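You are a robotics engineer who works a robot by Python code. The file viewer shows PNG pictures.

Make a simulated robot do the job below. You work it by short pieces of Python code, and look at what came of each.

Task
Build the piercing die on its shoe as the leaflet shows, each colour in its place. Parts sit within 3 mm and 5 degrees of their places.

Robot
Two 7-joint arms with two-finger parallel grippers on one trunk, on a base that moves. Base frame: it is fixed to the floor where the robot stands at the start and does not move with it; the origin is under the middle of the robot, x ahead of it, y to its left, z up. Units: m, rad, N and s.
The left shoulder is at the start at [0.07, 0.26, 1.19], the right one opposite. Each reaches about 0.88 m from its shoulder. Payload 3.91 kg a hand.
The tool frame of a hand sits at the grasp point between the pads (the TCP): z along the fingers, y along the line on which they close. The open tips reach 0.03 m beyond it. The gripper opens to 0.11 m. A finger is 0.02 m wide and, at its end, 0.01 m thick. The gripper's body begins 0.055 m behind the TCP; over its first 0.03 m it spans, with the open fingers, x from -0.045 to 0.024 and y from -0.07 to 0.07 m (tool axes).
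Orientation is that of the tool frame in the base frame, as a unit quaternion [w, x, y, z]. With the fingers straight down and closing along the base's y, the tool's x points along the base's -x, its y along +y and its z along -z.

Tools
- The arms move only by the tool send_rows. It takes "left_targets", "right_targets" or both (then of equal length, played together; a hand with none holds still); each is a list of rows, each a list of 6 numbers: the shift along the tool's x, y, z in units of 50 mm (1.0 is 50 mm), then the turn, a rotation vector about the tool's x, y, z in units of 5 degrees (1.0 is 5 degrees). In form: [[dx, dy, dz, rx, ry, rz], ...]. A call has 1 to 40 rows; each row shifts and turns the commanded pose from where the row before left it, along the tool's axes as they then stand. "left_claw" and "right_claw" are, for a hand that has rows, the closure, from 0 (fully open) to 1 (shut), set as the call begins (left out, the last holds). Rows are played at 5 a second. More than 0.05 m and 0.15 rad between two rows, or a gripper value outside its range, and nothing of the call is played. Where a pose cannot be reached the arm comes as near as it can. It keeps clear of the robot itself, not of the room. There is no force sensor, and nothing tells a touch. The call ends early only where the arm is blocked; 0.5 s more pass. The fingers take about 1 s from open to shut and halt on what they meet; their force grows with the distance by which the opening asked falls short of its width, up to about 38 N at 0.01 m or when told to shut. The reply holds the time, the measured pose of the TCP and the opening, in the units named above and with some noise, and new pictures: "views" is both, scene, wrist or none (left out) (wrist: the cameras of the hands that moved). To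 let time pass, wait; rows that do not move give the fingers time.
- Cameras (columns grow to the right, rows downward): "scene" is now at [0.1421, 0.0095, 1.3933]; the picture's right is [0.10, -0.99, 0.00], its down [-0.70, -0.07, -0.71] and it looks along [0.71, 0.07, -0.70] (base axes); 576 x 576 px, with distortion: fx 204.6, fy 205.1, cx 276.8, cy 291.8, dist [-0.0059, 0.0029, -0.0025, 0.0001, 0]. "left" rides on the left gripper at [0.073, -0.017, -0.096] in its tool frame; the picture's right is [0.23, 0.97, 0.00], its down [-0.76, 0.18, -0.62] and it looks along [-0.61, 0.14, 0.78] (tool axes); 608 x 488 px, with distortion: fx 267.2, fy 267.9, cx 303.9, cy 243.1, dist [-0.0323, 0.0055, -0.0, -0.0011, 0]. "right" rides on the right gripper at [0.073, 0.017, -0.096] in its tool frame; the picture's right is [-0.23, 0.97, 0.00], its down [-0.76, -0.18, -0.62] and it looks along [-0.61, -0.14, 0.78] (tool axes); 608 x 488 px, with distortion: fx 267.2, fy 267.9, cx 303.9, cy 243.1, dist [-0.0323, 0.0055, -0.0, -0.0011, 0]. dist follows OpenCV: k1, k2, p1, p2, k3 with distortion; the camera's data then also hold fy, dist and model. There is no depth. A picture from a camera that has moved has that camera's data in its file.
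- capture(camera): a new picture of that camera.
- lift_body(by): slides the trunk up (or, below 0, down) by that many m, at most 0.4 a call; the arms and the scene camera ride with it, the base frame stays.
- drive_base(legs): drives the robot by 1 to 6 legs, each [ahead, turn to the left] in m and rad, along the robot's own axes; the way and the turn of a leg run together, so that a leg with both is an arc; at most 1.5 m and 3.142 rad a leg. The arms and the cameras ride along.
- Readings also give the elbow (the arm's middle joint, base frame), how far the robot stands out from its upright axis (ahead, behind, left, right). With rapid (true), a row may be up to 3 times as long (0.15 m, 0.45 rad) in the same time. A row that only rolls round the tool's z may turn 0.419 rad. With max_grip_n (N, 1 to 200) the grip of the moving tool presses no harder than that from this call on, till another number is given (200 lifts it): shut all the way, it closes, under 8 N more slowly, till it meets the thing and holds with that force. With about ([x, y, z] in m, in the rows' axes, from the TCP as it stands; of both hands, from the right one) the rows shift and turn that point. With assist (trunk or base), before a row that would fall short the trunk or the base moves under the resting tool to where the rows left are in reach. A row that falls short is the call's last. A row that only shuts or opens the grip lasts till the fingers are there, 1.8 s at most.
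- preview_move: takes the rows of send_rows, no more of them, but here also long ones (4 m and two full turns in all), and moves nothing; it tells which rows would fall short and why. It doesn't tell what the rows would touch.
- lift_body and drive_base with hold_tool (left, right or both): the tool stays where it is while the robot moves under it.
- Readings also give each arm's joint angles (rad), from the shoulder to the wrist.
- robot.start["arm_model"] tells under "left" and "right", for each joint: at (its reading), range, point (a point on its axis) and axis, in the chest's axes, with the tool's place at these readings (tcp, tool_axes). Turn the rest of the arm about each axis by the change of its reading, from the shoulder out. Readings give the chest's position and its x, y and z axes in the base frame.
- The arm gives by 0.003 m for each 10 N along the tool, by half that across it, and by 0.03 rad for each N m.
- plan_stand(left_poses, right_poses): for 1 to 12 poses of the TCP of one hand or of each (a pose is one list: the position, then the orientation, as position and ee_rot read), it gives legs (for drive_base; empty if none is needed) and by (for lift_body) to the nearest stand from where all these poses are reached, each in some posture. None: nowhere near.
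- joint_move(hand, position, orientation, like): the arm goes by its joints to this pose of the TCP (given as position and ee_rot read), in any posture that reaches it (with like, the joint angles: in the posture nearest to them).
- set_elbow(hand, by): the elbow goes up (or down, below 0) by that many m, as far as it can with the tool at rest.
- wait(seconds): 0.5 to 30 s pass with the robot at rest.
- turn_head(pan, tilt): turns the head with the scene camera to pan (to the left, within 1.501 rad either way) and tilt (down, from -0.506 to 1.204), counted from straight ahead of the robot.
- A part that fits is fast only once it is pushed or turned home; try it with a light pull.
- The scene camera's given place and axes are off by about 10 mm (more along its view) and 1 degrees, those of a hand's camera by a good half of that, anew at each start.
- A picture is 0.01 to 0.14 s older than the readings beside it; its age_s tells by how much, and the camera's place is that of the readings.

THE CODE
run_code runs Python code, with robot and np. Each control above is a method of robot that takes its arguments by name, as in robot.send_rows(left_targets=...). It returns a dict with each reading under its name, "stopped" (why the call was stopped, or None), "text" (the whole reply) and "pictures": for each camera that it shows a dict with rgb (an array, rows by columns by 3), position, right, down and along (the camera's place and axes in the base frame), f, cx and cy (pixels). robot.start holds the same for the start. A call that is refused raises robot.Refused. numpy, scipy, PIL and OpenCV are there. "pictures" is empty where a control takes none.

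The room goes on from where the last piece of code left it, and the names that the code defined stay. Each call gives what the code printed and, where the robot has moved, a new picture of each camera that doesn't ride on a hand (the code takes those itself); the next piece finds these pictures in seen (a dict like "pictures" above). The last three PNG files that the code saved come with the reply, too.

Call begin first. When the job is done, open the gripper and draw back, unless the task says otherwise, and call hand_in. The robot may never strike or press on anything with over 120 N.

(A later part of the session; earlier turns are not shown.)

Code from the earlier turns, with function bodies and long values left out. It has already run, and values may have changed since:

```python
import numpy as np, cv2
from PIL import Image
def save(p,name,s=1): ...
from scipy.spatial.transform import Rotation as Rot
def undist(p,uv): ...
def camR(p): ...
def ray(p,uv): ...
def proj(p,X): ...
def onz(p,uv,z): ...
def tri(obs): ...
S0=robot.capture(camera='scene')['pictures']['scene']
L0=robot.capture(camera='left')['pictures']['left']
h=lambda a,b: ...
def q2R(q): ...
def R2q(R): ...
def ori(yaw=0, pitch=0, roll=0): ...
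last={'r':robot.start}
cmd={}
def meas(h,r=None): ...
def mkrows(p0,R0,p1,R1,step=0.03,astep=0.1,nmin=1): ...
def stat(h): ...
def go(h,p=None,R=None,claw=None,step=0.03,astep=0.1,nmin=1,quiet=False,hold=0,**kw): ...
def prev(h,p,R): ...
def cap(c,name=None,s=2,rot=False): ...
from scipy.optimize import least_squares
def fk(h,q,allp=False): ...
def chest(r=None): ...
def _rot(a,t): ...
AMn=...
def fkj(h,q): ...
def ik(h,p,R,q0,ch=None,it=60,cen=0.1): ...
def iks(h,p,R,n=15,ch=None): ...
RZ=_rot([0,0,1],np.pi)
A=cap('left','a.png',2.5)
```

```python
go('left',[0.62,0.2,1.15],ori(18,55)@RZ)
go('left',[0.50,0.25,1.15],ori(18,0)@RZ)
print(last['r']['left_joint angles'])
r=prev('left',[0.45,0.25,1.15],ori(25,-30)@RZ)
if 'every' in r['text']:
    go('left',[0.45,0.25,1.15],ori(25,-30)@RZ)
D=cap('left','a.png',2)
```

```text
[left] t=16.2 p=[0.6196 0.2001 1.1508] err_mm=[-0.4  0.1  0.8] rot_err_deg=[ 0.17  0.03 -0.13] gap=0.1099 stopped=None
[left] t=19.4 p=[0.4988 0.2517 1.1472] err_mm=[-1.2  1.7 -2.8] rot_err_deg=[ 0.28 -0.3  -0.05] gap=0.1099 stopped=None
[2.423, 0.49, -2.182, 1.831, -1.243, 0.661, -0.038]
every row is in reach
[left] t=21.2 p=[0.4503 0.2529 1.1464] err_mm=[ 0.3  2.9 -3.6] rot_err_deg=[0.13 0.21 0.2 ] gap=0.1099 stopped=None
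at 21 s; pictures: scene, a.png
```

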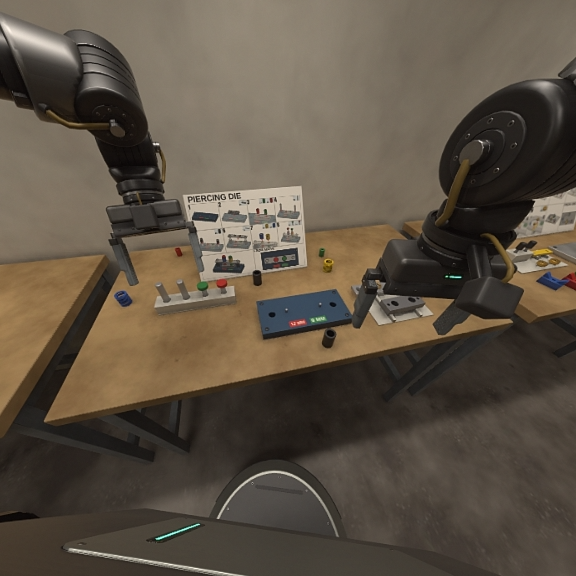

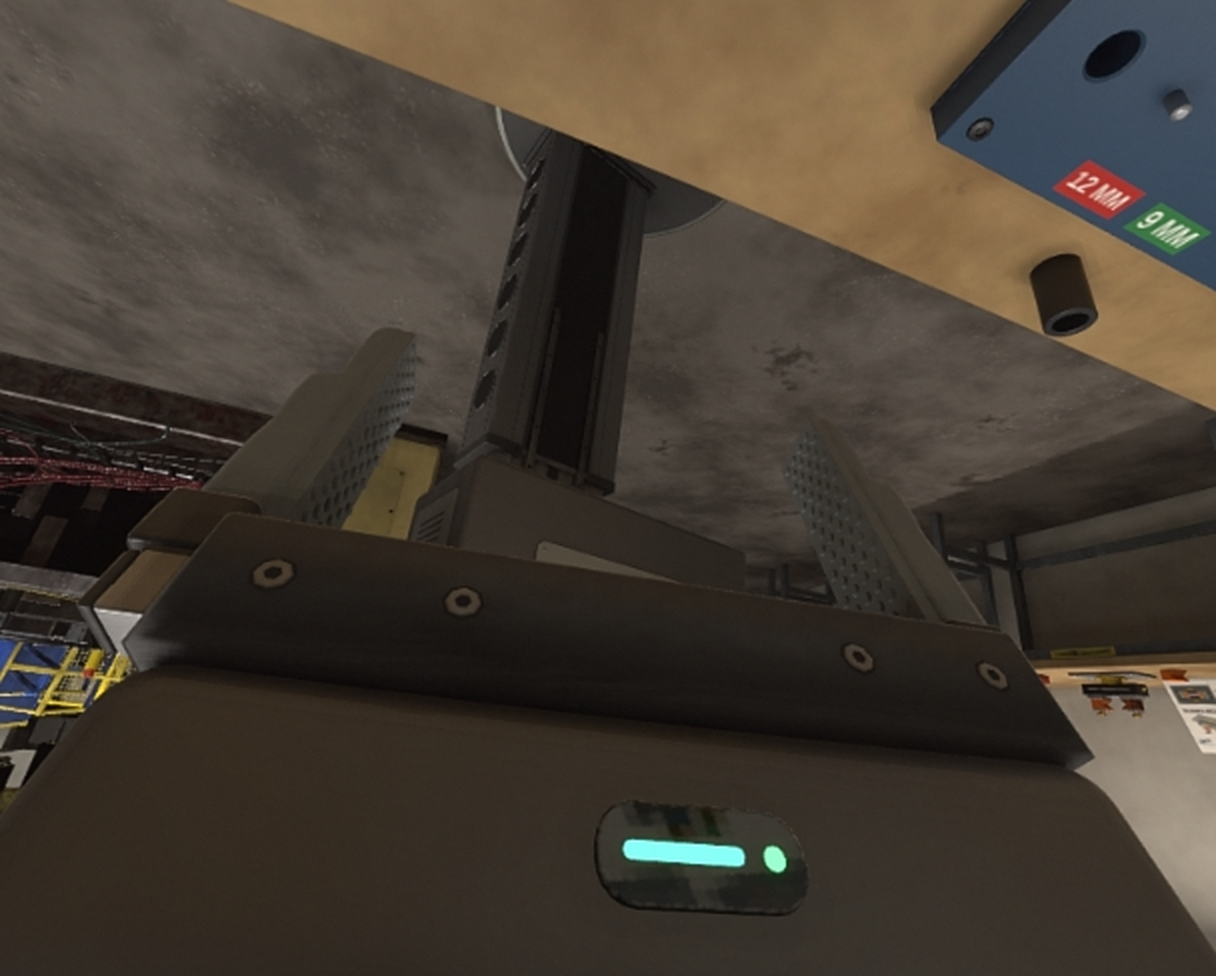

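```python
q0=np.array([2.0,0.2,-2.1,1.5,-1.1,0.5,0])
for dz in [-0.31,-0.15]:
    print('dz',dz,'  y=',np.arange(-0.1,0.61,0.1))
    for x in [0.3,0.35,0.4,0.45,0.5,0.6,0.7,0.75]:
        s=''
        for y in np.arange(-0.1,0.61,0.1):
            q,e=ik('left',[x,y,dz],ori(180),q0,(np.zeros(3),np.eye(3)),it=40)
            rg=AMn['left']['rg'];m=np.minimum(q-rg[:,0],rg[:,1]-q)
            s+=f' {m.min():.2f}j{m.argmin()+1}/{np.degrees(q[6]):4.0f}' if e<0.002 else '      ---   '
        print(x,s)
```

```text
dz -0.31   y= [-0.1  0.   0.1  0.2  0.3  0.4  0.5  0.6]
0.3  0.01j2/  39 0.21j2/  44 0.07j4/  42      ---         ---    0.02j4/ -21 0.04j5/ -49 0.09j5/ -74
0.35  0.06j2/  30 0.28j2/  33 0.22j4/  29 0.09j4/  18 0.07j4/  -1 0.18j4/ -25 0.10j5/ -50 0.06j5/ -74
0.4  0.09j2/  20 0.33j2/  22 0.38j4/  18 0.27j4/   7 0.25j4/  -9 0.23j5/ -30 0.16j5/ -53 0.12j5/ -75
0.45  0.09j2/  10 0.35j2/  12 0.39j5/   8 0.36j5/  -2 0.31j5/ -17 0.26j5/ -35 0.21j5/ -56 0.18j5/ -77
0.5  0.07j2/  -0 0.34j2/   2 0.38j5/  -2 0.36j5/ -11 0.32j5/ -24 0.28j5/ -41 0.24j5/ -59 0.22j5/ -80
0.6       ---    0.22j2/ -20 0.35j5/ -21 0.35j5/ -28 0.33j5/ -39 0.30j5/ -54 0.27j5/ -71 0.17j3/ -88
0.7       ---         ---         ---    0.12j3/ -46 0.14j3/ -56      ---         ---         ---   
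0.75       ---         ---         ---         ---         ---         ---         ---         ---   
dz -0.15   y= [-0.1  0.   0.1  0.2  0.3  0.4  0.5  0.6]
0.3  0.10j2/  44 0.24j4/  47      ---         ---         ---         ---         ---         ---   
0.35  0.13j2/  34 0.37j4/  36 0.14j4/  32 0.01j4/  22      ---    0.08j5/ -21      ---         ---   
0.4  0.14j2/  25 0.39j2/  26 0.31j4/  21 0.19j4/  11 0.18j4/  -6 0.12j5/ -27 0.00j5/ -50      ---   
0.45  0.12j2/  15 0.38j2/  16 0.40j5/  11 0.35j5/   1 0.26j5/ -14 0.16j5/ -33 0.07j5/ -54 0.00j5/ -77
0.5  0.08j2/   5 0.35j2/   6 0.39j5/   1 0.34j5/  -8 0.27j5/ -22 0.19j5/ -39 0.12j5/ -58 0.07j5/ -80
0.6       ---    0.20j2/ -15 0.35j5/ -18 0.32j5/ -26 0.28j5/ -38 0.22j3/ -53 0.12j3/ -71      ---   
0.7       ---         ---         ---         ---         ---         ---         ---         ---   
0.75       ---         ---         ---         ---         ---         ---         ---         ---
at 21 s; pictures: none, as the robot has not moved
```

```python
go('left',[0.47,0.25,1.15],ori(180))
go('right',[0.42,-0.2,1.15],ori(-90))
go('right',[0.47,-0.25,1.15],ori(-180))
print(last['r']['right_joint angles'])
a=np.arctan2(-0.1816,0.132)
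r=robot.drive_base(legs=[[0,float(a)],[0.2245,0],[0,float(np.radians(18.3)-a)]]);last['r']=r
print(r['text'])
for hh in ['left','right']: cmd[hh]=meas(hh)
```

```text
[left] t=23.0 p=[0.4689 0.2518 1.1481] err_mm=[-1.1  1.8 -1.9] rot_err_deg=[-0.23 -0.23 -0.11] gap=0.1099 stopped=None
[right] t=26.7 p=[ 0.4192 -0.2008  1.1487] err_mm=[-0.8 -0.8 -1.3] rot_err_deg=[ 0.24 -0.24 -0.16] gap=0.1099 stopped=None
[right] t=30.4 p=[ 0.4691 -0.2514  1.1502] err_mm=[-0.9 -1.4  0.2] rot_err_deg=[0.23 0.11 0.23] gap=0.1099 stopped=None
[2.452, 0.539, -2.135, 1.944, -1.25, 0.663, -0.276]
time: 37.9
left_position: [0.4874, 0.2122, 1.1475]
left_ee_rot: [0.0, 0.986, 0.169, 0.001]
left_finger_gap: 0.1099
left_joint angles: [2.506, 0.513, -2.239, 1.962, -1.145, 0.675, -0.25]
left_elbow: [0.2591, 0.314, 1.4519]
right_position: [0.6552, -0.2616, 1.1497]
right_ee_rot: [-0.002, 0.985, 0.172, -0.001]
right_finger_gap: 0.1099
right_joint angles: [2.45, 0.541, -2.133, 1.948, -1.251, 0.663, -0.278]
right_elbow: [0.5533, -0.4899, 1.4398]
trunk travel left (down, up): [-0.7, 0.24]
robot x, y, heading: [0.129, -0.1866, 0.341]
stands out: [0.57, 0.284, 0.503, 0.51]
chest position: [0.1296, -0.1811, 1.1897]
chest axes: [[0.9429, 0.3332, -0.0001], [-0.3332, 0.9429, 0.0005], [0.0003, -0.0004, 1.0]]
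head pan, tilt: [0.103, 0.778]
at 38 s; pictures: scene
```

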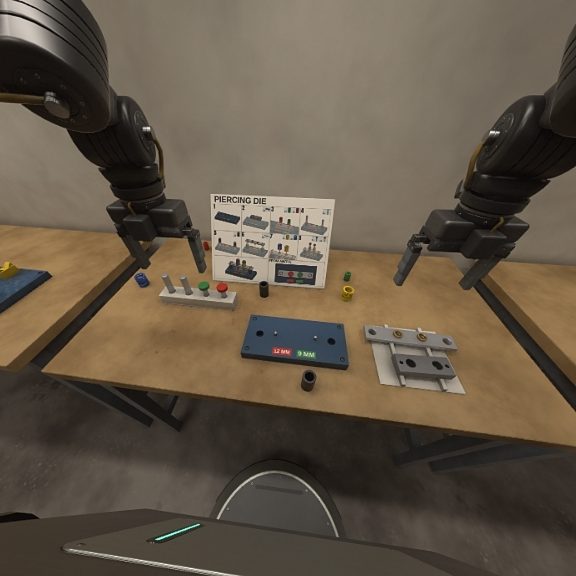

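```python
TH=18.3
nv=np.array([np.cos(np.radians(TH)),np.sin(np.radians(TH)),0]);tv=np.array([-nv[1],nv[0],0]);zv=np.array([0,0,1.])
O=np.array([0.588,-0.032,0])
def W(n,t,z): return O+n*nv+t*tv+z*zv
def toW(p): p=np.array(p)-O; return np.array([p@nv,p@tv,p[2]])
def OW(yaw=0,pitch=0,roll=0,az=0):
    # camera on far side at yaw 0; pitch leans fingers forward (along az)
    return Rot.from_euler('z',TH+az,degrees=True).as_matrix()@Rot.from_euler('y',-pitch,degrees=True).as_matrix()@Rot.from_euler('x',roll,degrees=True).as_matrix()@ori(180+yaw-az)
go('right',W(-0.02,-0.02,1.0),OW())
ps=[]
for i in range(8):
    r=robot.wait(seconds=0.5);last['r']=r
    ps.append(np.r_[(np.array(r['right_position'])-cmd['right'][0])*1000,np.degrees(Rot.from_matrix(q2R(r['right_ee_rot'])@cmd['right'][1].T).as_rotvec()),r['right_joint angles']])
print(np.array(ps).round(3))
r=robot.capture(camera='right');print(r.keys())
E=cap('right','a.png',2,rot=True)
for i in range(5):
    p=robot.capture(camera='right')['pictures']['right'];print(p['position'],p['along'])
```

```text
[right] t=40.4 p=[ 0.5734 -0.0605  1.    ] err_mm=[-1.9 -3.2  0. ] rot_err_deg=[-0.21 -0.15  0.  ] gap=0.1099 stopped=None
[[-1.891 -2.932  0.2   -0.208 -0.15   0.003  2.065  0.051 -1.997  1.859 -1.056  0.363  0.244]
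 [-1.891 -2.832  0.2   -0.208 -0.15   0.003  2.065  0.051 -1.997  1.859 -1.056  0.363  0.244]
 [-1.891 -2.732  0.2   -0.208 -0.15   0.003  2.065  0.051 -1.997  1.859 -1.056  0.363  0.244]
 [-1.891 -2.732  0.2   -0.208 -0.15   0.003  2.065  0.051 -1.997  1.859 -1.056  0.363  0.244]
 [-1.891 -2.732  0.2   -0.208 -0.15   0.003  2.065  0.051 -1.997  1.859 -1.056  0.363  0.244]
 [-1.891 -2.732  0.2   -0.208 -0.15   0.003  2.065  0.051 -1.997  1.859 -1.056  0.363  0.244]
 [-1.891 -2.732  0.2   -0.208 -0.15   0.003  2.065  0.051 -1.997  1.859 -1.056  0.363  0.244]
 [-1.891 -2.732  0.2   -0.208 -0.15   0.003  2.065  0.051 -1.997  1.859 -1.056  0.363  0.244]]
dict_keys(['stopped', 'text', 'taken', 'pictures'])
[ 0.648  -0.0526  1.0955] [-0.6179 -0.0591 -0.784 ]
[ 0.648  -0.0526  1.0955] [-0.6179 -0.0591 -0.784 ]
[ 0.648  -0.0526  1.0955] [-0.6179 -0.0591 -0.784 ]
[ 0.648  -0.0526  1.0955] [-0.6179 -0.0591 -0.784 ]
[ 0.648  -0.0526  1.0955] [-0.6179 -0.0591 -0.784 ]
at 44 s; pictures: scene, a.png
```

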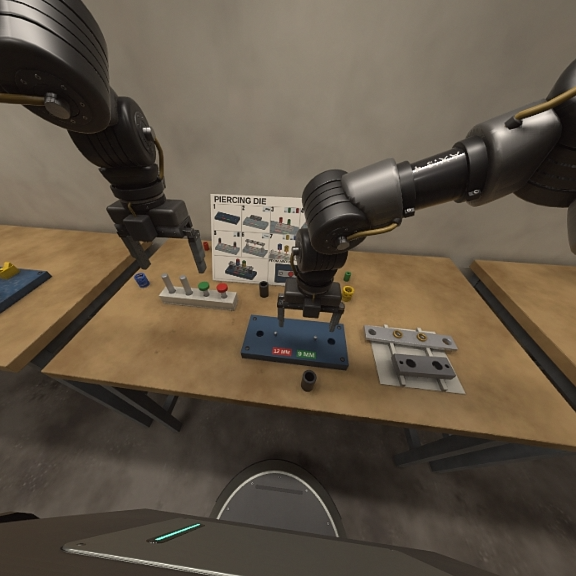

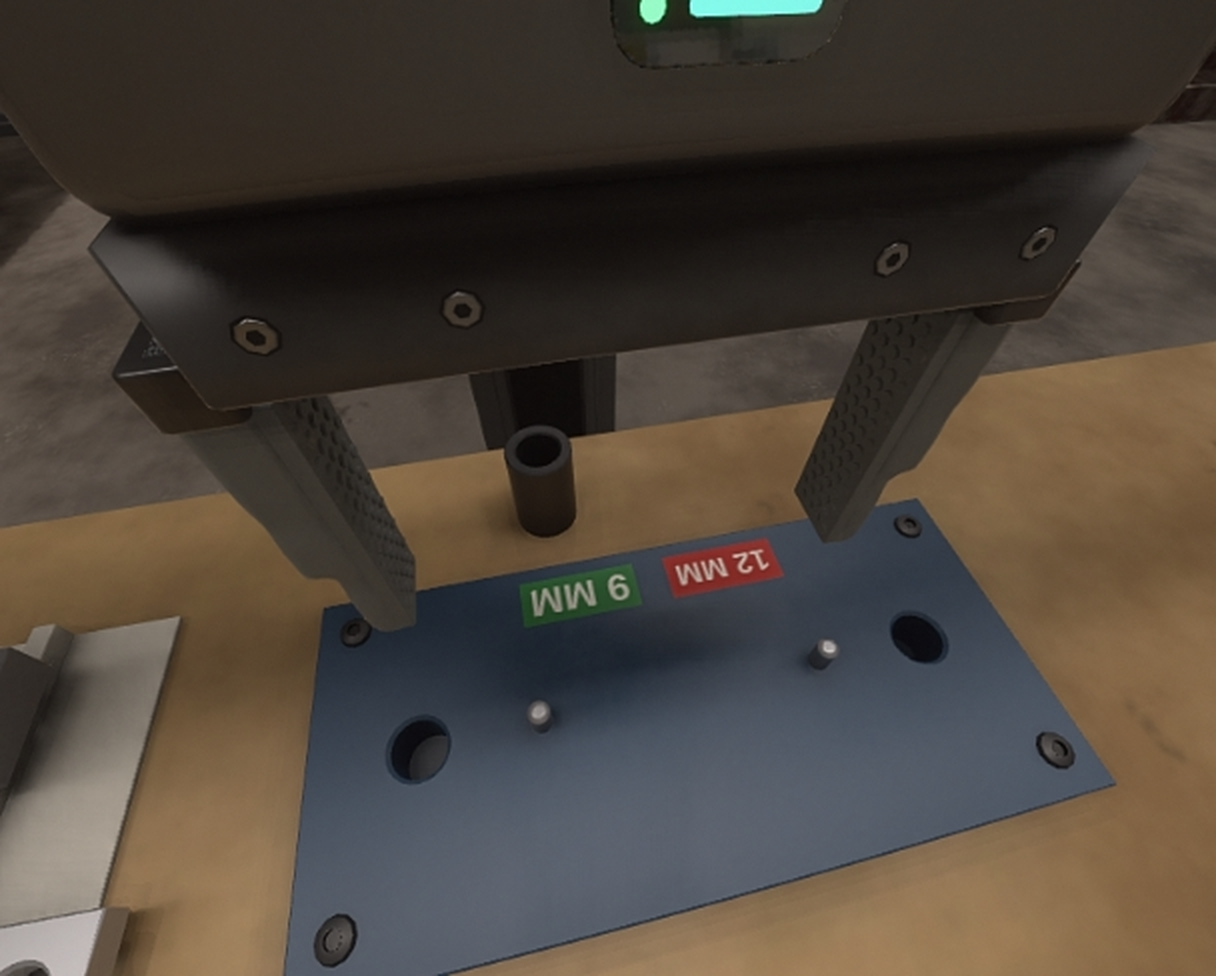

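```python
def settle(h):
    last['r']=robot.wait(seconds=0.5)
def camintool(p):
    return p['tR'].T@(p['position']-p['tp']), np.degrees(Rot.from_matrix(p['tR'].T@camR(p)).as_rotvec())
calR=[E]
for (n,t,z,yaw,pit,rol) in [(-0.02,0.0,1.06,0,0,0),(0,-0.03,1.04,45,0,0),(0,0.0,1.03,90,0,0),(0.0,-0.04,1.0,90,15,0),(-0.03,-0.03,1.03,0,25,0),(0,-0.03,1.04,-45,0,0),(0,-0.03,1.03,-90,0,0),(0.0,-0.06,1.02,-120,0,15),(0.02,-0.06,1.03,-20,-12,15),(-0.02,-0.04,0.975,0,0,0)]:
    p,R=W(n,t,z),OW(yaw,pit,rol)
    r=robot.preview_move(right_targets=mkrows(*cmd['right'],p,R,0.045,0.14))
    if 'every' not in r['text']: print('skip',r['text']);continue
    go('right',p,R);settle('right');calR.append(cap('right'))
for p in calR: print(*camintool(p))
def sheet(ps,name,cols=3,s=1):
    ims=[cv2.resize(p['rgb'] if isinstance(p,dict) else p,None,fx=s,fy=s,interpolation=cv2.INTER_CUBIC) for p in ps]
    while len(ims)%cols: ims.append(np.zeros_like(ims[0]))
    Image.fromarray(np.vstack([np.hstack(ims[i:i+cols]) for i in range(0,len(ims),cols)])).save(name)
sheet(calR,'a.png')
```

```text
[right] t=45.5 p=[ 0.5669 -0.0376  1.0606] err_mm=[-2.1  0.7  0.6] rot_err_deg=[-0.21 -0.15  0.  ] gap=0.1099 stopped=None
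[right] t=48.0 p=[ 0.5966 -0.0621  1.0411] err_mm=[-0.8 -1.6  1.1] rot_err_deg=[-0.26 -0.02  0.14] gap=0.1099 stopped=None
[right] t=50.5 p=[ 0.5879 -0.0338  1.0295] err_mm=[-0.1 -1.8 -0.5] rot_err_deg=[-0.16 -0.03  0.09] gap=0.1099 stopped=None
[right] t=52.1 p=[ 0.6012 -0.0703  0.9998] err_mm=[ 0.6 -0.3 -0.2] rot_err_deg=[-0.1  -0.16  0.07] gap=0.1099 stopped=None
[right] t=56.2 p=[ 0.5693 -0.07    1.0301] err_mm=[ 0.4 -0.1  0.1] rot_err_deg=[-0.16  0.17 -0.17] gap=0.1099 stopped=None
[right] t=59.0 p=[ 0.5974 -0.0614  1.0397] err_mm=[-0.  -0.9 -0.3] rot_err_deg=[-0.11  0.03 -0.26] gap=0.1099 stopped=None
[right] t=61.5 p=[ 0.5964 -0.0617  1.0287] err_mm=[-1.  -1.2 -1.3] rot_err_deg=[-0.09  0.07 -0.16] gap=0.1099 stopped=None
[right] t=63.7 p=[ 0.6062 -0.0899  1.0207] err_mm=[-0.6 -0.9  0.7] rot_err_deg=[ 0.2  -0.06 -0.02] gap=0.1099 stopped=None
[right] t=68.1 p=[ 0.6263 -0.0822  1.0298] err_mm=[ 0.5  0.5 -0.2] rot_err_deg=[-0.04 -0.08  0.26] gap=0.1099 stopped=None
[right] t=70.2 p=[ 0.5794 -0.0753  0.9743] err_mm=[-2.2  1.  -0.7] rot_err_deg=[-0.45 -0.07  0.  ] gap=0.1099 stopped=None
[ 0.0733  0.0168 -0.0951] [-27.3528 -34.4915  98.6972]
[ 0.0716  0.0175 -0.0965] [-27.2829 -34.6638  98.6318]
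[ 0.0731  0.015  -0.0945] [-27.2875 -34.5487  98.732 ]
[ 0.0737  0.0172 -0.0939] [-27.4253 -34.4568  98.6225]
[ 0.0733  0.0165 -0.0947] [-27.2682 -34.693   98.644 ]
[ 0.0705  0.016  -0.0955] [-27.3685 -34.4916  98.7237]
[ 0.0727  0.0167 -0.0958] [-27.3743 -34.57    98.7999]
[ 0.0715  0.0164 -0.095 ] [-27.262  -34.53    98.6125]
[ 0.0726  0.0176 -0.0948] [-27.2362 -34.5431  98.8096]
[ 0.0719  0.0171 -0.095 ] [-27.4749 -34.6391  98.6587]
[ 0.0725  0.0161 -0.0934] [-27.4029 -34.3637  98.6665]
at 71 s; pictures: scene, a.png
```

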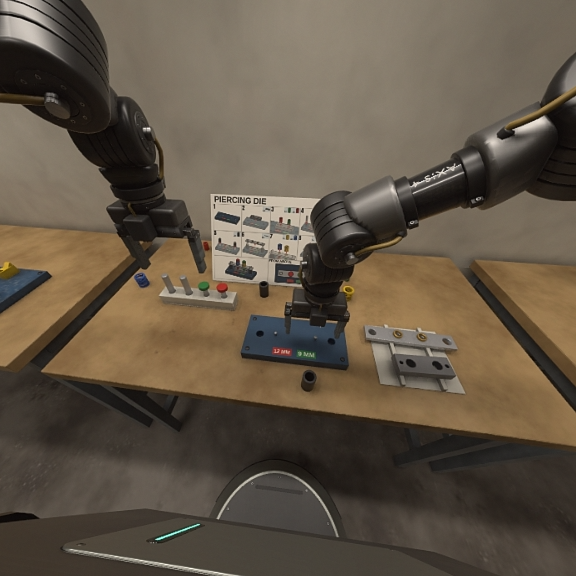

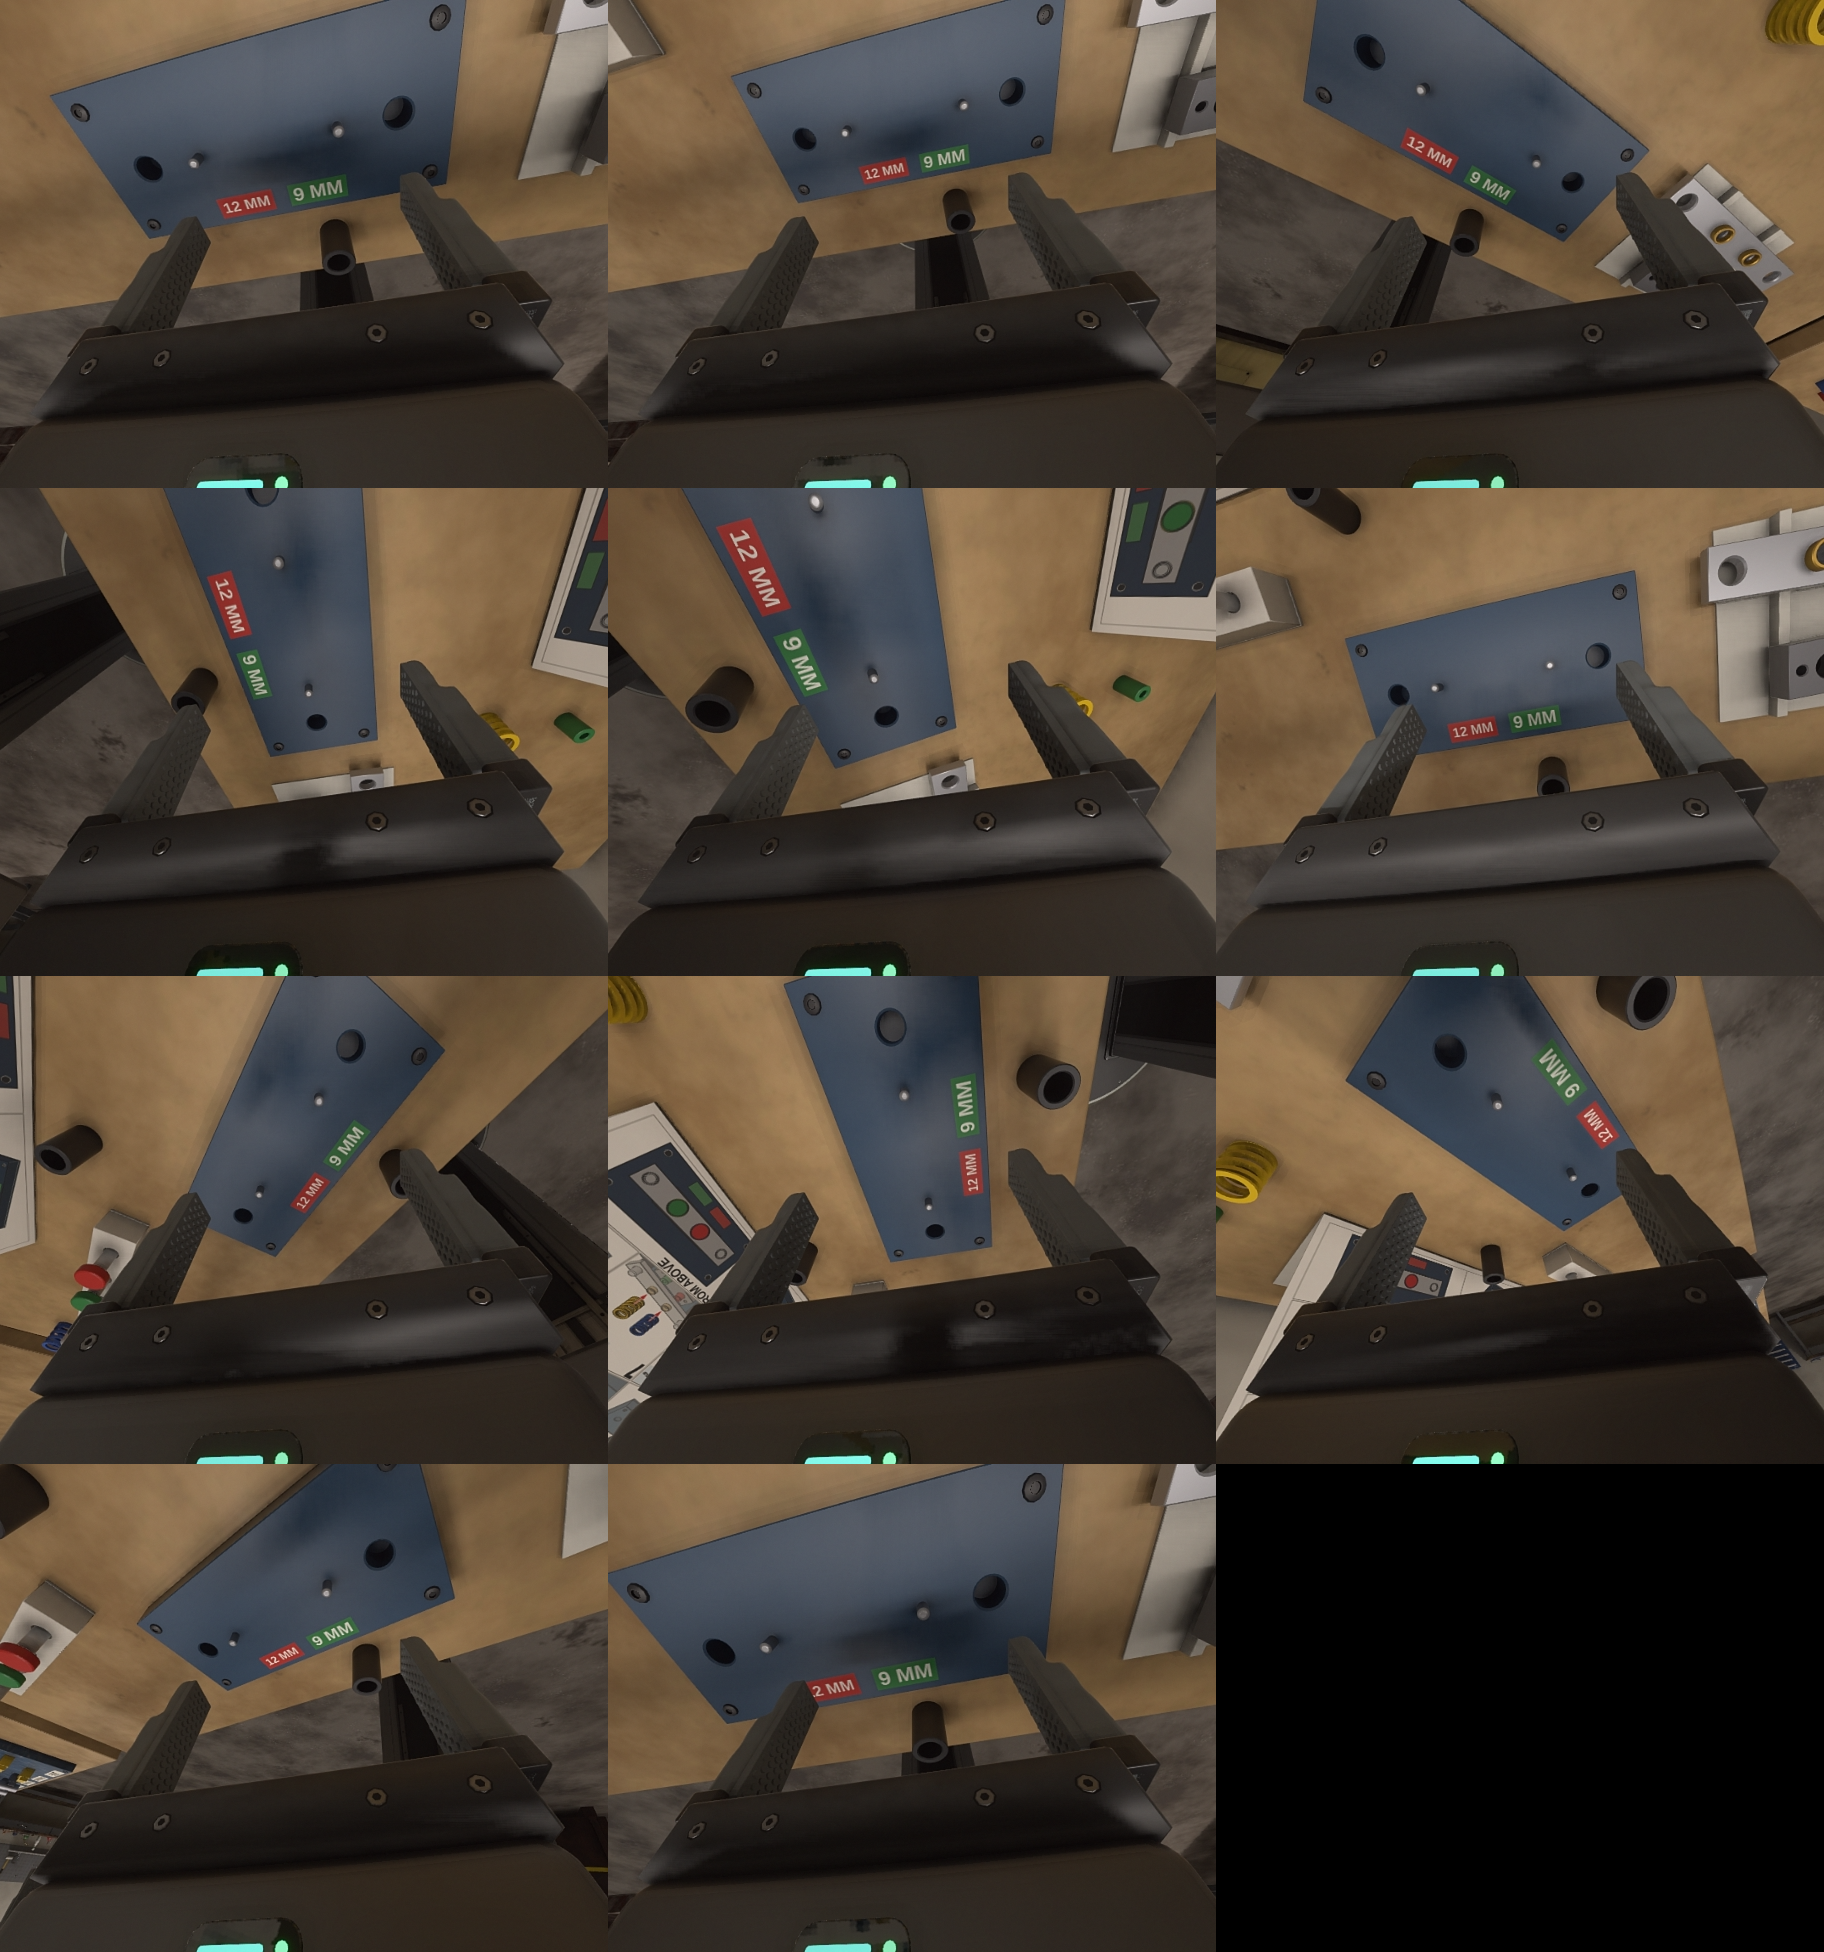

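```python
from scipy.ndimage import map_coordinates, gaussian_filter
def fproj(pos,Rc,p,X):
    c=(np.asarray(X,float)-pos)@Rc
    x=c[...,0]/c[...,2];y=c[...,1]/c[...,2];k1,k2,p1,p2,k3=p['dist'];r2=x*x+y*y
    f=1+k1*r2+k2*r2*r2+k3*r2**3
    xd=x*f+2*p1*x*y+p2*(r2+2*x*x);yd=y*f+p1*(r2+2*y*y)+2*p2*x*y
    return np.stack([p['f']*xd+p['cx'],p['fy']*yd+p['cy']],-1)
def proj(p,X): return fproj(p['position'],camR(p),p,X)
def tri(obs):
    A=np.zeros((3,3));b=np.zeros(3)
    for p,uv in obs:
        o,d=ray(p,uv);M=np.eye(3)-np.outer(d,d);A+=M;b+=M@o
    X=np.linalg.solve(A,b)
    return X,[np.round(proj(p,X)-uv,1) for p,uv in obs]
def ortho(p,n0,t0,z,hn,ht,res=0.0005):
    # picture: up = +n, right = -t
    ns=n0+hn-(np.arange(int(round(2*hn/res))+1))*res; ts=t0+ht-(np.arange(int(round(2*ht/res))+1))*res
    X=O+ns[:,None,None]*nv+ts[None,:,None]*tv+z*zv
    uv=proj(p,X).astype(np.float32)
    return cv2.remap(p['rgb'],uv[...,0],uv[...,1],cv2.INTER_CUBIC)
for p in calR:
    print(np.round((p['cR'].T@(p['position']-p['cp']))*1000,1),np.degrees(Rot.from_matrix(p['cR'].T@camR(p)).as_rotvec()).round(2))
print(tri([(calR[0],[398,112]),(calR[3],[316,722-488]),(calR[7],[890-608,1026-976])]))
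sheet([ortho(p,0,0,0.885,0.08,0.15) for p in calR],'a.png')
```

```text
[ 70.5  18.4 -95.5] [-27.46 -34.23  98.8 ]
[ 69.8  16.2 -97. ] [-27.39 -34.4   98.73]
[ 71.3  14.6 -95.3] [-27.52 -34.49  98.84]
[ 72.2  16.7 -93.3] [-27.53 -34.62  98.65]
[ 72.6  16.7 -94.1] [-27.48 -34.64  98.58]
[ 71.4  16.  -94.9] [-27.76 -34.65  98.74]
[ 72.9  17.4 -95.6] [-27.4  -34.5   98.96]
[ 71.9  17.7 -93.9] [-27.24 -34.33  98.85]
[ 73.9  17.7 -95.3] [-27.41 -34.71  98.76]
[ 72.4  15.9 -95. ] [-27.68 -34.3   98.69]
[ 71.   14.4 -93. ] [-27.67 -34.16  98.89]
(array([ 0.6129, -0.1237,  0.8976]), [array([ 3.4, -1.1]), array([ 3.4, -0.6]), array([6.5, 2.4])])
at 71 s; pictures: a.png
```

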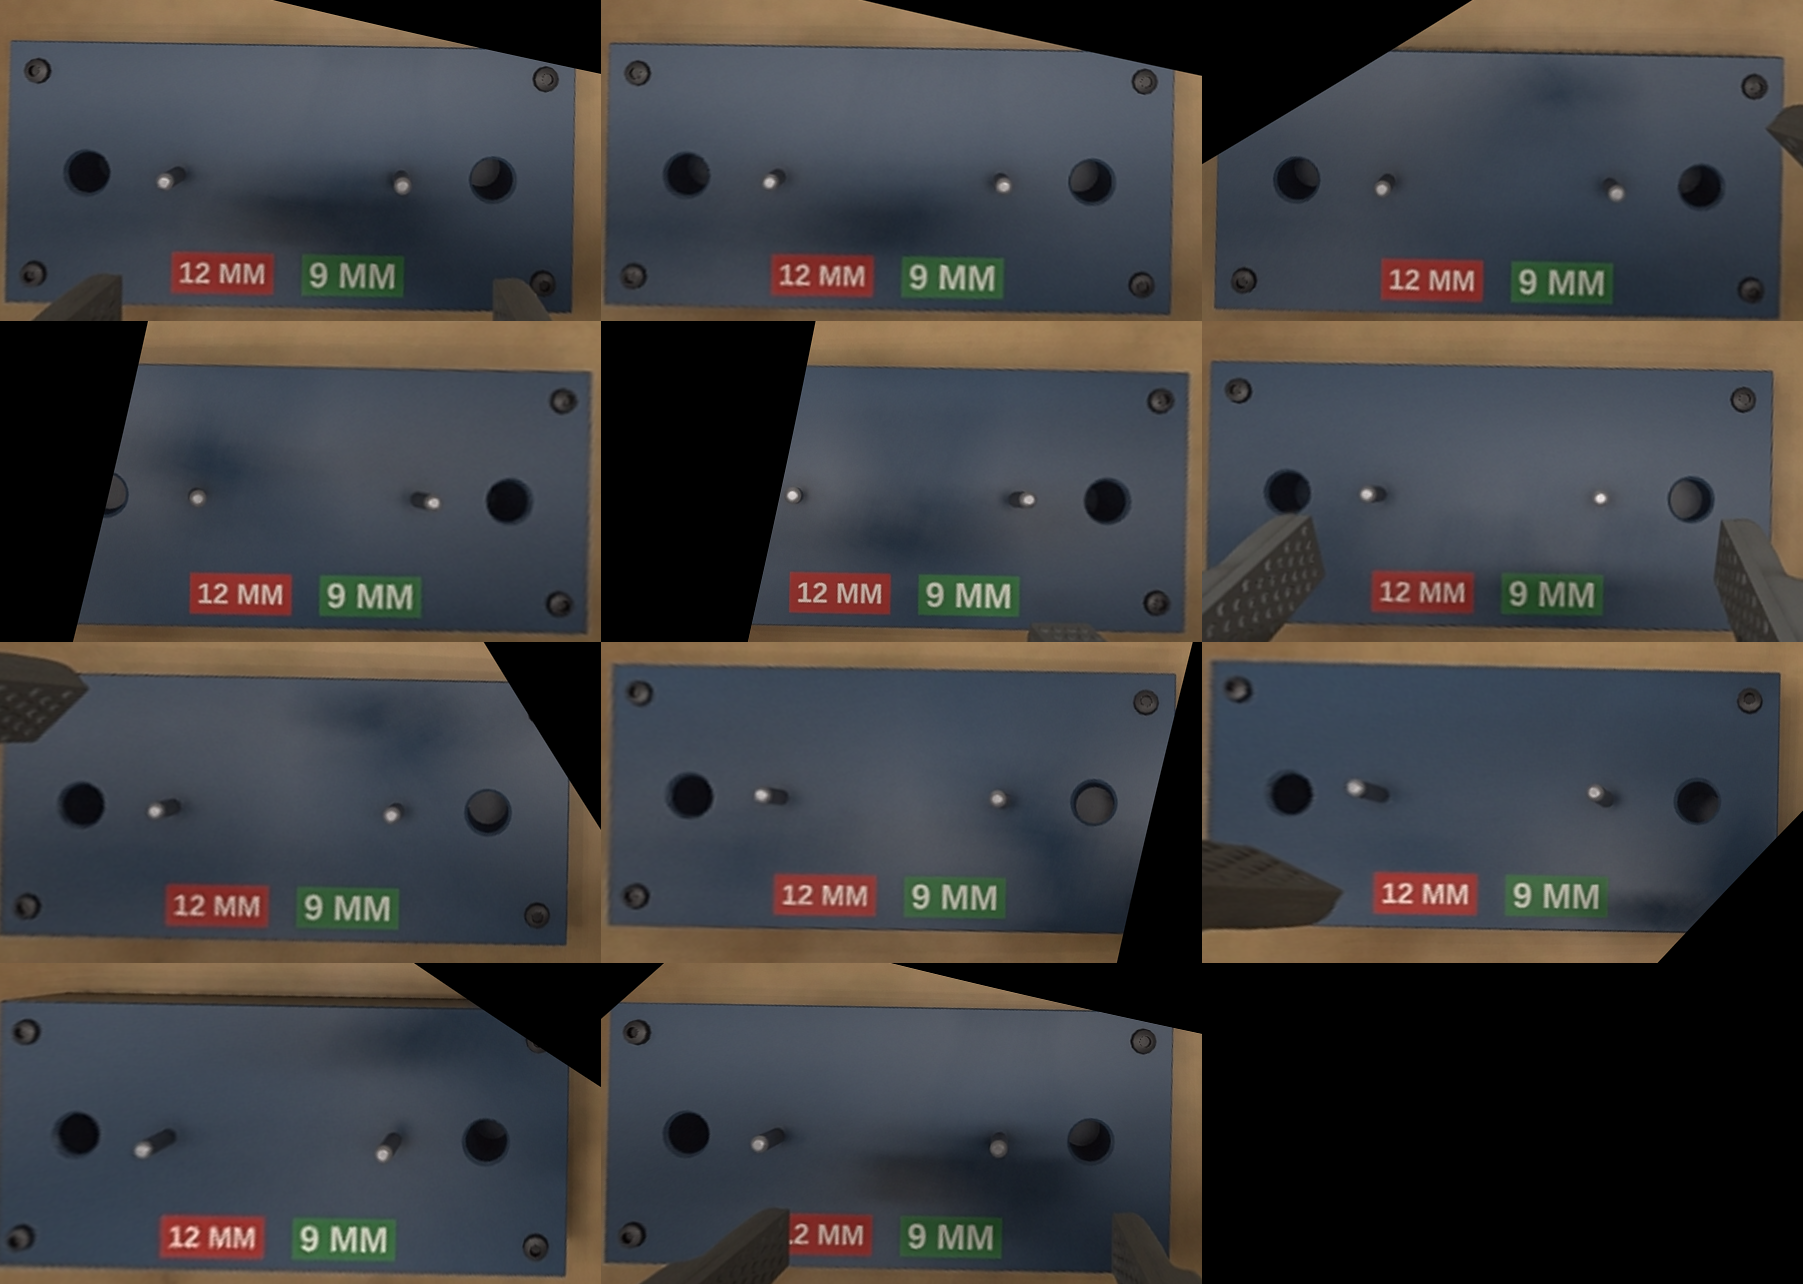

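```python
def o2w(col,row,n0,t0,z,hn,ht,res=0.0005): return W(n0+hn-row*res,t0+ht-col*res,z)
def w2o(X,n0,t0,hn,ht,res=0.0005):
    w=toW(X); return np.array([(t0+ht-w[1])/res,(n0+hn-w[0])/res])
def subpk(m):
    _,v,_,(x,y)=cv2.minMaxLoc(m)
    if 0<x<m.shape[1]-1 and 0<y<m.shape[0]-1:
        dx=0.5*(m[y,x-1]-m[y,x+1])/(m[y,x-1]-2*m[y,x]+m[y,x+1]);dy=0.5*(m[y-1,x]-m[y+1,x])/(m[y-1,x]-2*m[y,x]+m[y+1,x])
        return v,x+dx,y+dy
    return 0,x,y
def prep(im):
    im=np.log(im.astype(np.float32)+12); return cv2.GaussianBlur(im,(0,0),1.0)-cv2.GaussianBlur(im,(0,0),6)
OG=(0,0,0.885,0.095,0.165)
refo=ortho(calR[1],*OG); refp=prep(refo)
FE={'red1':(195,275,26),'red2':(250,276,26),'gr1':(326,277,26),'gr2':(380,278,26),'b1':(36,73,16),'b2':(543,81,16),'b3':(32,276,16),'b4':(540,285,16),'hL':(86,175,28),'hR':(490,182,28),
    'c1':(9,44,14),'c3':(5,304,14),'c4':(570,314,14)}
FE={k:(v[0]+30,v[1]+30,v[2]) for k,v in FE.items()}
def matchfe(p,srch=22,thr=0.72):
    o=ortho(p,*OG);op=prep(o);op=cv2.copyMakeBorder(op,60,60,60,60,cv2.BORDER_CONSTANT,value=0);out={}
    for k,(c,r_,s) in FE.items():
        T=refp[r_-s:r_+s+1,c-s:c+s+1]
        m=cv2.matchTemplate(op[60+r_-s-srch:60+r_+s+srch+1,60+c-s-srch:60+c+s+srch+1],T,cv2.TM_CCOEFF_NORMED)
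        v,x,y=subpk(m)
        if v>thr:
            uv=proj(p,o2w(c+x-srch,r_+y-srch,*OG))
            if 8<uv[0]<600 and uv[1]>8: out[k]=uv
    return out
obsR=[matchfe(p) for p in calR]
for o in obsR: print(list(o))
C0={h_:None for h_ in ['left','right']}
def nominal(ps):
    return np.mean([camintool(p)[0] for p in ps],0),Rot.from_matrix([p['tR'].T@camR(p) for p in ps]).mean().as_matrix()
C0['right']=nominal(calR);print(C0['right'])
def toolpose(p,src):
    if src=='read': return p['tp'],p['tR']
    if src=='cmd': return p['cp'],p['cR']
    c,Rc=C0[p['cam']];R=camR(p)@Rc.T;return p['position']-R@c,R
def BA(ps,obs,src,keys=None):
    keys=keys or sorted({k for o in obs for k in o}); X0=np.array([o2w(FE[k][0],FE[k][1],*OG) for k in keys])
    c,Rc=C0[ps[0]['cam']];TP=[toolpose(p,src) for p in ps]
    def f(x):
        X=X0+x[6:].reshape(-1,3);res=[];Rm=Rot.from_rotvec(x[3:6]).as_matrix()@Rc
        for p,o,(tp,tR) in zip(ps,obs,TP):
            idx=[i for i,k in enumerate(keys) if k in o]
            res.append((fproj(tp+tR@(c+x[:3]),tR@Rm,p,X[idx])-np.array([o[keys[i]] for i in idx])).ravel())
        return np.concatenate(res)
    s=least_squares(f,np.zeros(6+X0.size),loss='soft_l1',f_scale=0.5,x_scale=0.001)
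    print(src,'mount mm',s.x[:3]*1000,'deg',np.degrees(s.x[3:6]),'rms',np.sqrt(np.mean(s.fun**2)),'med',np.median(np.abs(s.fun)))
    return s.x[:6],dict(zip(keys,X0+s.x[6:].reshape(-1,3)))
for src in ['cam','read','cmd']:
    m,XF=BA(calR,obsR,src)
    if src=='cam':
        for k in XF: print(k,toW(XF[k])*1000)
```

```text
['red1', 'red2', 'gr1', 'gr2', 'b1', 'b2', 'b3', 'b4', 'hL', 'hR', 'c1', 'c3', 'c4']
['red1', 'red2', 'gr1', 'gr2', 'b1', 'b2', 'b3', 'b4', 'hL', 'hR', 'c1', 'c3', 'c4']
['red1', 'red2', 'gr1', 'gr2', 'b2', 'b3', 'b4', 'hL', 'hR', 'c3', 'c4']
['red1', 'red2', 'gr1', 'gr2', 'b4', 'hR', 'c4']
['red1', 'red2', 'gr1', 'gr2', 'b4', 'hR', 'c4']
['red1', 'red2', 'gr1', 'gr2', 'b1', 'b2', 'hL', 'hR', 'c1']
['red1', 'red2', 'gr1', 'gr2', 'b3', 'b4', 'hL', 'hR', 'c3', 'c4']
['b3', 'hL', 'c3']
[]
['red1', 'red2', 'gr1', 'gr2', 'b1', 'b3', 'b4', 'hL', 'c1', 'c3', 'c4']
['red2', 'gr1', 'gr2', 'b1', 'b2', 'b3', 'hL', 'hR', 'c3']
(array([ 0.0724,  0.0166, -0.0949]), array([[-0.2264, -0.7621, -0.6065],
       [ 0.974 , -0.1764, -0.142 ],
       [ 0.0012, -0.6229,  0.7823]]))
Traceback (most recent call last):
  File "code17", line 51, in <module>
    m,XF=BA(calR,obsR,src)
         ~~^^^^^^^^^^^^^^^
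  File "code17", line 47, in BA
    s=least_squares(f,np.zeros(6+X0.size),loss='soft_l1',f_scale=0.5,x_scale=0.001)
  File "code17", line 45, in f
    res.append((fproj(tp+tR@(c+x[:3]),tR@Rm,p,X[idx])-np.array([o[keys[i]] for i in idx])).ravel())
                ~~~~~~~~~~~~~~~~~~~~~~~~~~~~~~~~~~~~~^~~~~~~~~~~~~~~~~~~~~~~~~~~~~~~~~~~~
ValueError: operands could not be broadcast together with shapes (0,2) (0,)
at 71 s; pictures: none, as the robot has not moved
```

```python
obsR=[matchfe(p,30) for p in calR]
print([len(o) for o in obsR])
for src in ['read','cmd','cam']:
    m,XF=BA(calR,obsR,src)
for k in XF: print(k,toW(XF[k])*1000)
CAL={'right':m}
def fix(p):
    if p.get('fixed'): return p
    tp,tR=toolpose(p,'cam');c,Rc=C0[p['cam']];m=CAL[p['cam']]
    q=dict(p);R=tR@Rot.from_rotvec(m[3:]).as_matrix()@Rc
    q['position']=tp+tR@(c+m[:3]);q['right'],q['down'],q['along']=R.T;q['fixed']=True;q['T']=(tp,tR);return q
for p,o in zip(calR,obsR):
    q=fix(p);print(np.array([proj(q,XF[k])-o[k] for k in o]).round(1).T.tolist())
```

```text
[13, 13, 11, 7, 7, 9, 10, 8, 6, 11, 9]
read mount mm [ 2.1628  3.5801 -3.5461] deg [-0.2937  0.2841 -0.1894] rms 0.7831771535532331 med 0.423930278476746
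cmd mount mm [0.3544 4.8624 0.1885] deg [-0.0144  0.3605  0.0616] rms 0.6642443157629404 med 0.31998314661937854
cam mount mm [ 1.7767  3.4072 -3.0233] deg [-0.1808  0.5825 -0.7133] rms 0.5648161273542786 med 0.370784476716878
b1 [ 46.5699 126.9428 888.3315]
b2 [  45.4545 -126.51    886.3387]
b3 [-54.394  127.5392 887.7404]
b4 [ -55.8184 -124.9286  888.6481]
c1 [ 60.7854 142.1778 885.6867]
c3 [-69.1917 141.764  885.9629]
c4 [ -70.4595 -140.4825  887.4303]
gr1 [-52.8349 -18.5403 888.8805]
gr2 [-53.0289 -45.2745 888.9343]
hL [ -4.2301 101.9051 887.033 ]
hR [  -5.545  -100.703   885.6958]
red1 [-52.6769  46.2426 888.7887]
red2 [-52.7751  19.0532 888.8214]
[[-0.5, -0.6, -0.8, -0.9, -0.5, -1.3, -0.5, -1.4, -0.4, -0.8, -0.1, -0.6, -1.2], [0.2, 0.1, 0.0, 0.0, 0.1, 0.1, 0.1, 0.1, 0.1, 0.4, 0.2, 0.1, 0.0]]
[[0.1, -0.0, -0.1, -0.2, 0.1, -0.1, -0.0, -0.1, 0.0, 0.1, 0.2, -0.1, -0.2], [-0.3, -0.4, -0.4, -0.3, -0.5, -0.2, -0.4, -0.2, -0.3, -0.4, -0.3, -0.3, -0.3]]
[[0.5, 0.5, 0.5, 0.5, 0.5, 0.5, 0.6, 0.4, 0.6, 0.6, 0.6], [-0.6, -0.6, -0.5, -0.4, -0.6, -1.1, -0.0, -0.9, -0.5, -1.4, 0.2]]
[[-1.4, -1.3, -1.3, -1.3, -1.1, -1.2, -1.2], [0.5, 0.4, 0.5, 0.6, 0.9, 0.0, 1.2]]
[[0.1, 0.1, -0.0, -0.1, -0.1, -0.2, -0.2], [-0.2, -0.3, -0.1, 0.0, 0.6, -0.2, 0.8]]
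[[-0.0, -0.1, -0.1, -0.2, -0.4, 0.1, -0.3, 0.2, -0.5], [-0.4, -0.5, -0.7, -0.7, -0.2, -0.2, -0.2, -1.0, -0.1]]
[[0.1, -0.1, -0.3, -0.4, 0.0, -0.6, 0.2, -0.1, 0.0, -0.8], [0.3, 0.2, 0.2, 0.3, 0.2, 0.2, 0.3, 0.4, 0.1, 0.2]]
[[0.6, 0.5, 0.6, 0.6, 0.3, 0.3, 0.4, 0.5], [0.7, 0.8, 0.8, 0.8, 1.1, 0.7, 0.9, 0.7]]
[[-0.9, -1.0, -1.0, -1.0, -0.8, -0.9], [-0.5, -0.4, -0.4, -0.4, -0.2, -0.3]]
[[0.4, 0.3, 0.2, 0.2, 0.5, 0.5, 0.5, 0.5, 0.6, 0.4, 0.3], [0.1, 0.1, 0.1, 0.0, 0.0, -0.1, -0.4, 0.1, -0.2, -0.0, -0.5]]
[[0.8, 0.8, 0.9, 0.5, 1.5, 0.6, 0.7, 1.6, 0.6], [0.4, 0.3, 0.2, 0.2, 0.7, 0.4, 0.4, 0.1, 0.4]]
at 71 s; pictures: none, as the robot has not moved
```

```python
def crop(p,uv,half=40,s=8,curves=(),pts=(),hy=None):
    hy=hy or half
    x0,y0=int(round(uv[0]-half)),int(round(uv[1]-hy))
    M=np.array([[s,0,-x0*s+(s-1)/2],[0,s,-y0*s+(s-1)/2]],float)
    im=cv2.warpAffine(p['rgb'],M,(int(2*half*s),int(2*hy*s)),flags=cv2.INTER_CUBIC)
    im=(255*(im/255.)**0.7).astype(np.uint8).copy()
    T=lambda a:(np.asarray(a).reshape(-1,2)@M[:,:2].T+M[:,2])
    for c in curves:
        for a in T(proj(p,c)): cv2.circle(im,(int(a[0]*16),int(a[1]*16)),16,(0,255,255),-1,cv2.LINE_AA,4)
    for a in pts:
        for b in T(a): cv2.circle(im,(int(b[0]*16),int(b[1]*16)),24,(255,0,255),-1,cv2.LINE_AA,4)
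    return im
def seg(a,b,n=12): return np.linspace(a,b,n)
def fingers(q,gap):
    tp,tR=q['T'];out=[]
    for sy in (-1,1):
        y=sy*gap/2
        out+=[np.vstack([seg([.01,y,-.02],[.01,y,.03]),seg([.01,y,.03],[-.01,y,.03],6),seg([-.01,y,.03],[-.01,y,-.02]),seg([.01,y,.03],[.01,y+sy*.01,.03],4)])@tR.T+tp]
    return out
q=fix(calR[3]);F=fingers(q,0.1099)
q2=fix(calR[5]);F2=fingers(q2,0.1099)
sheet([crop(q,(190,245),45,8,F),crop(q,(425,205),45,8,F),crop(q2,(190,245),45,8,F2),crop(q2,(425,205),45,8,F2)],'a.png',2)
```

```text
at 71 s; pictures: a.png
```

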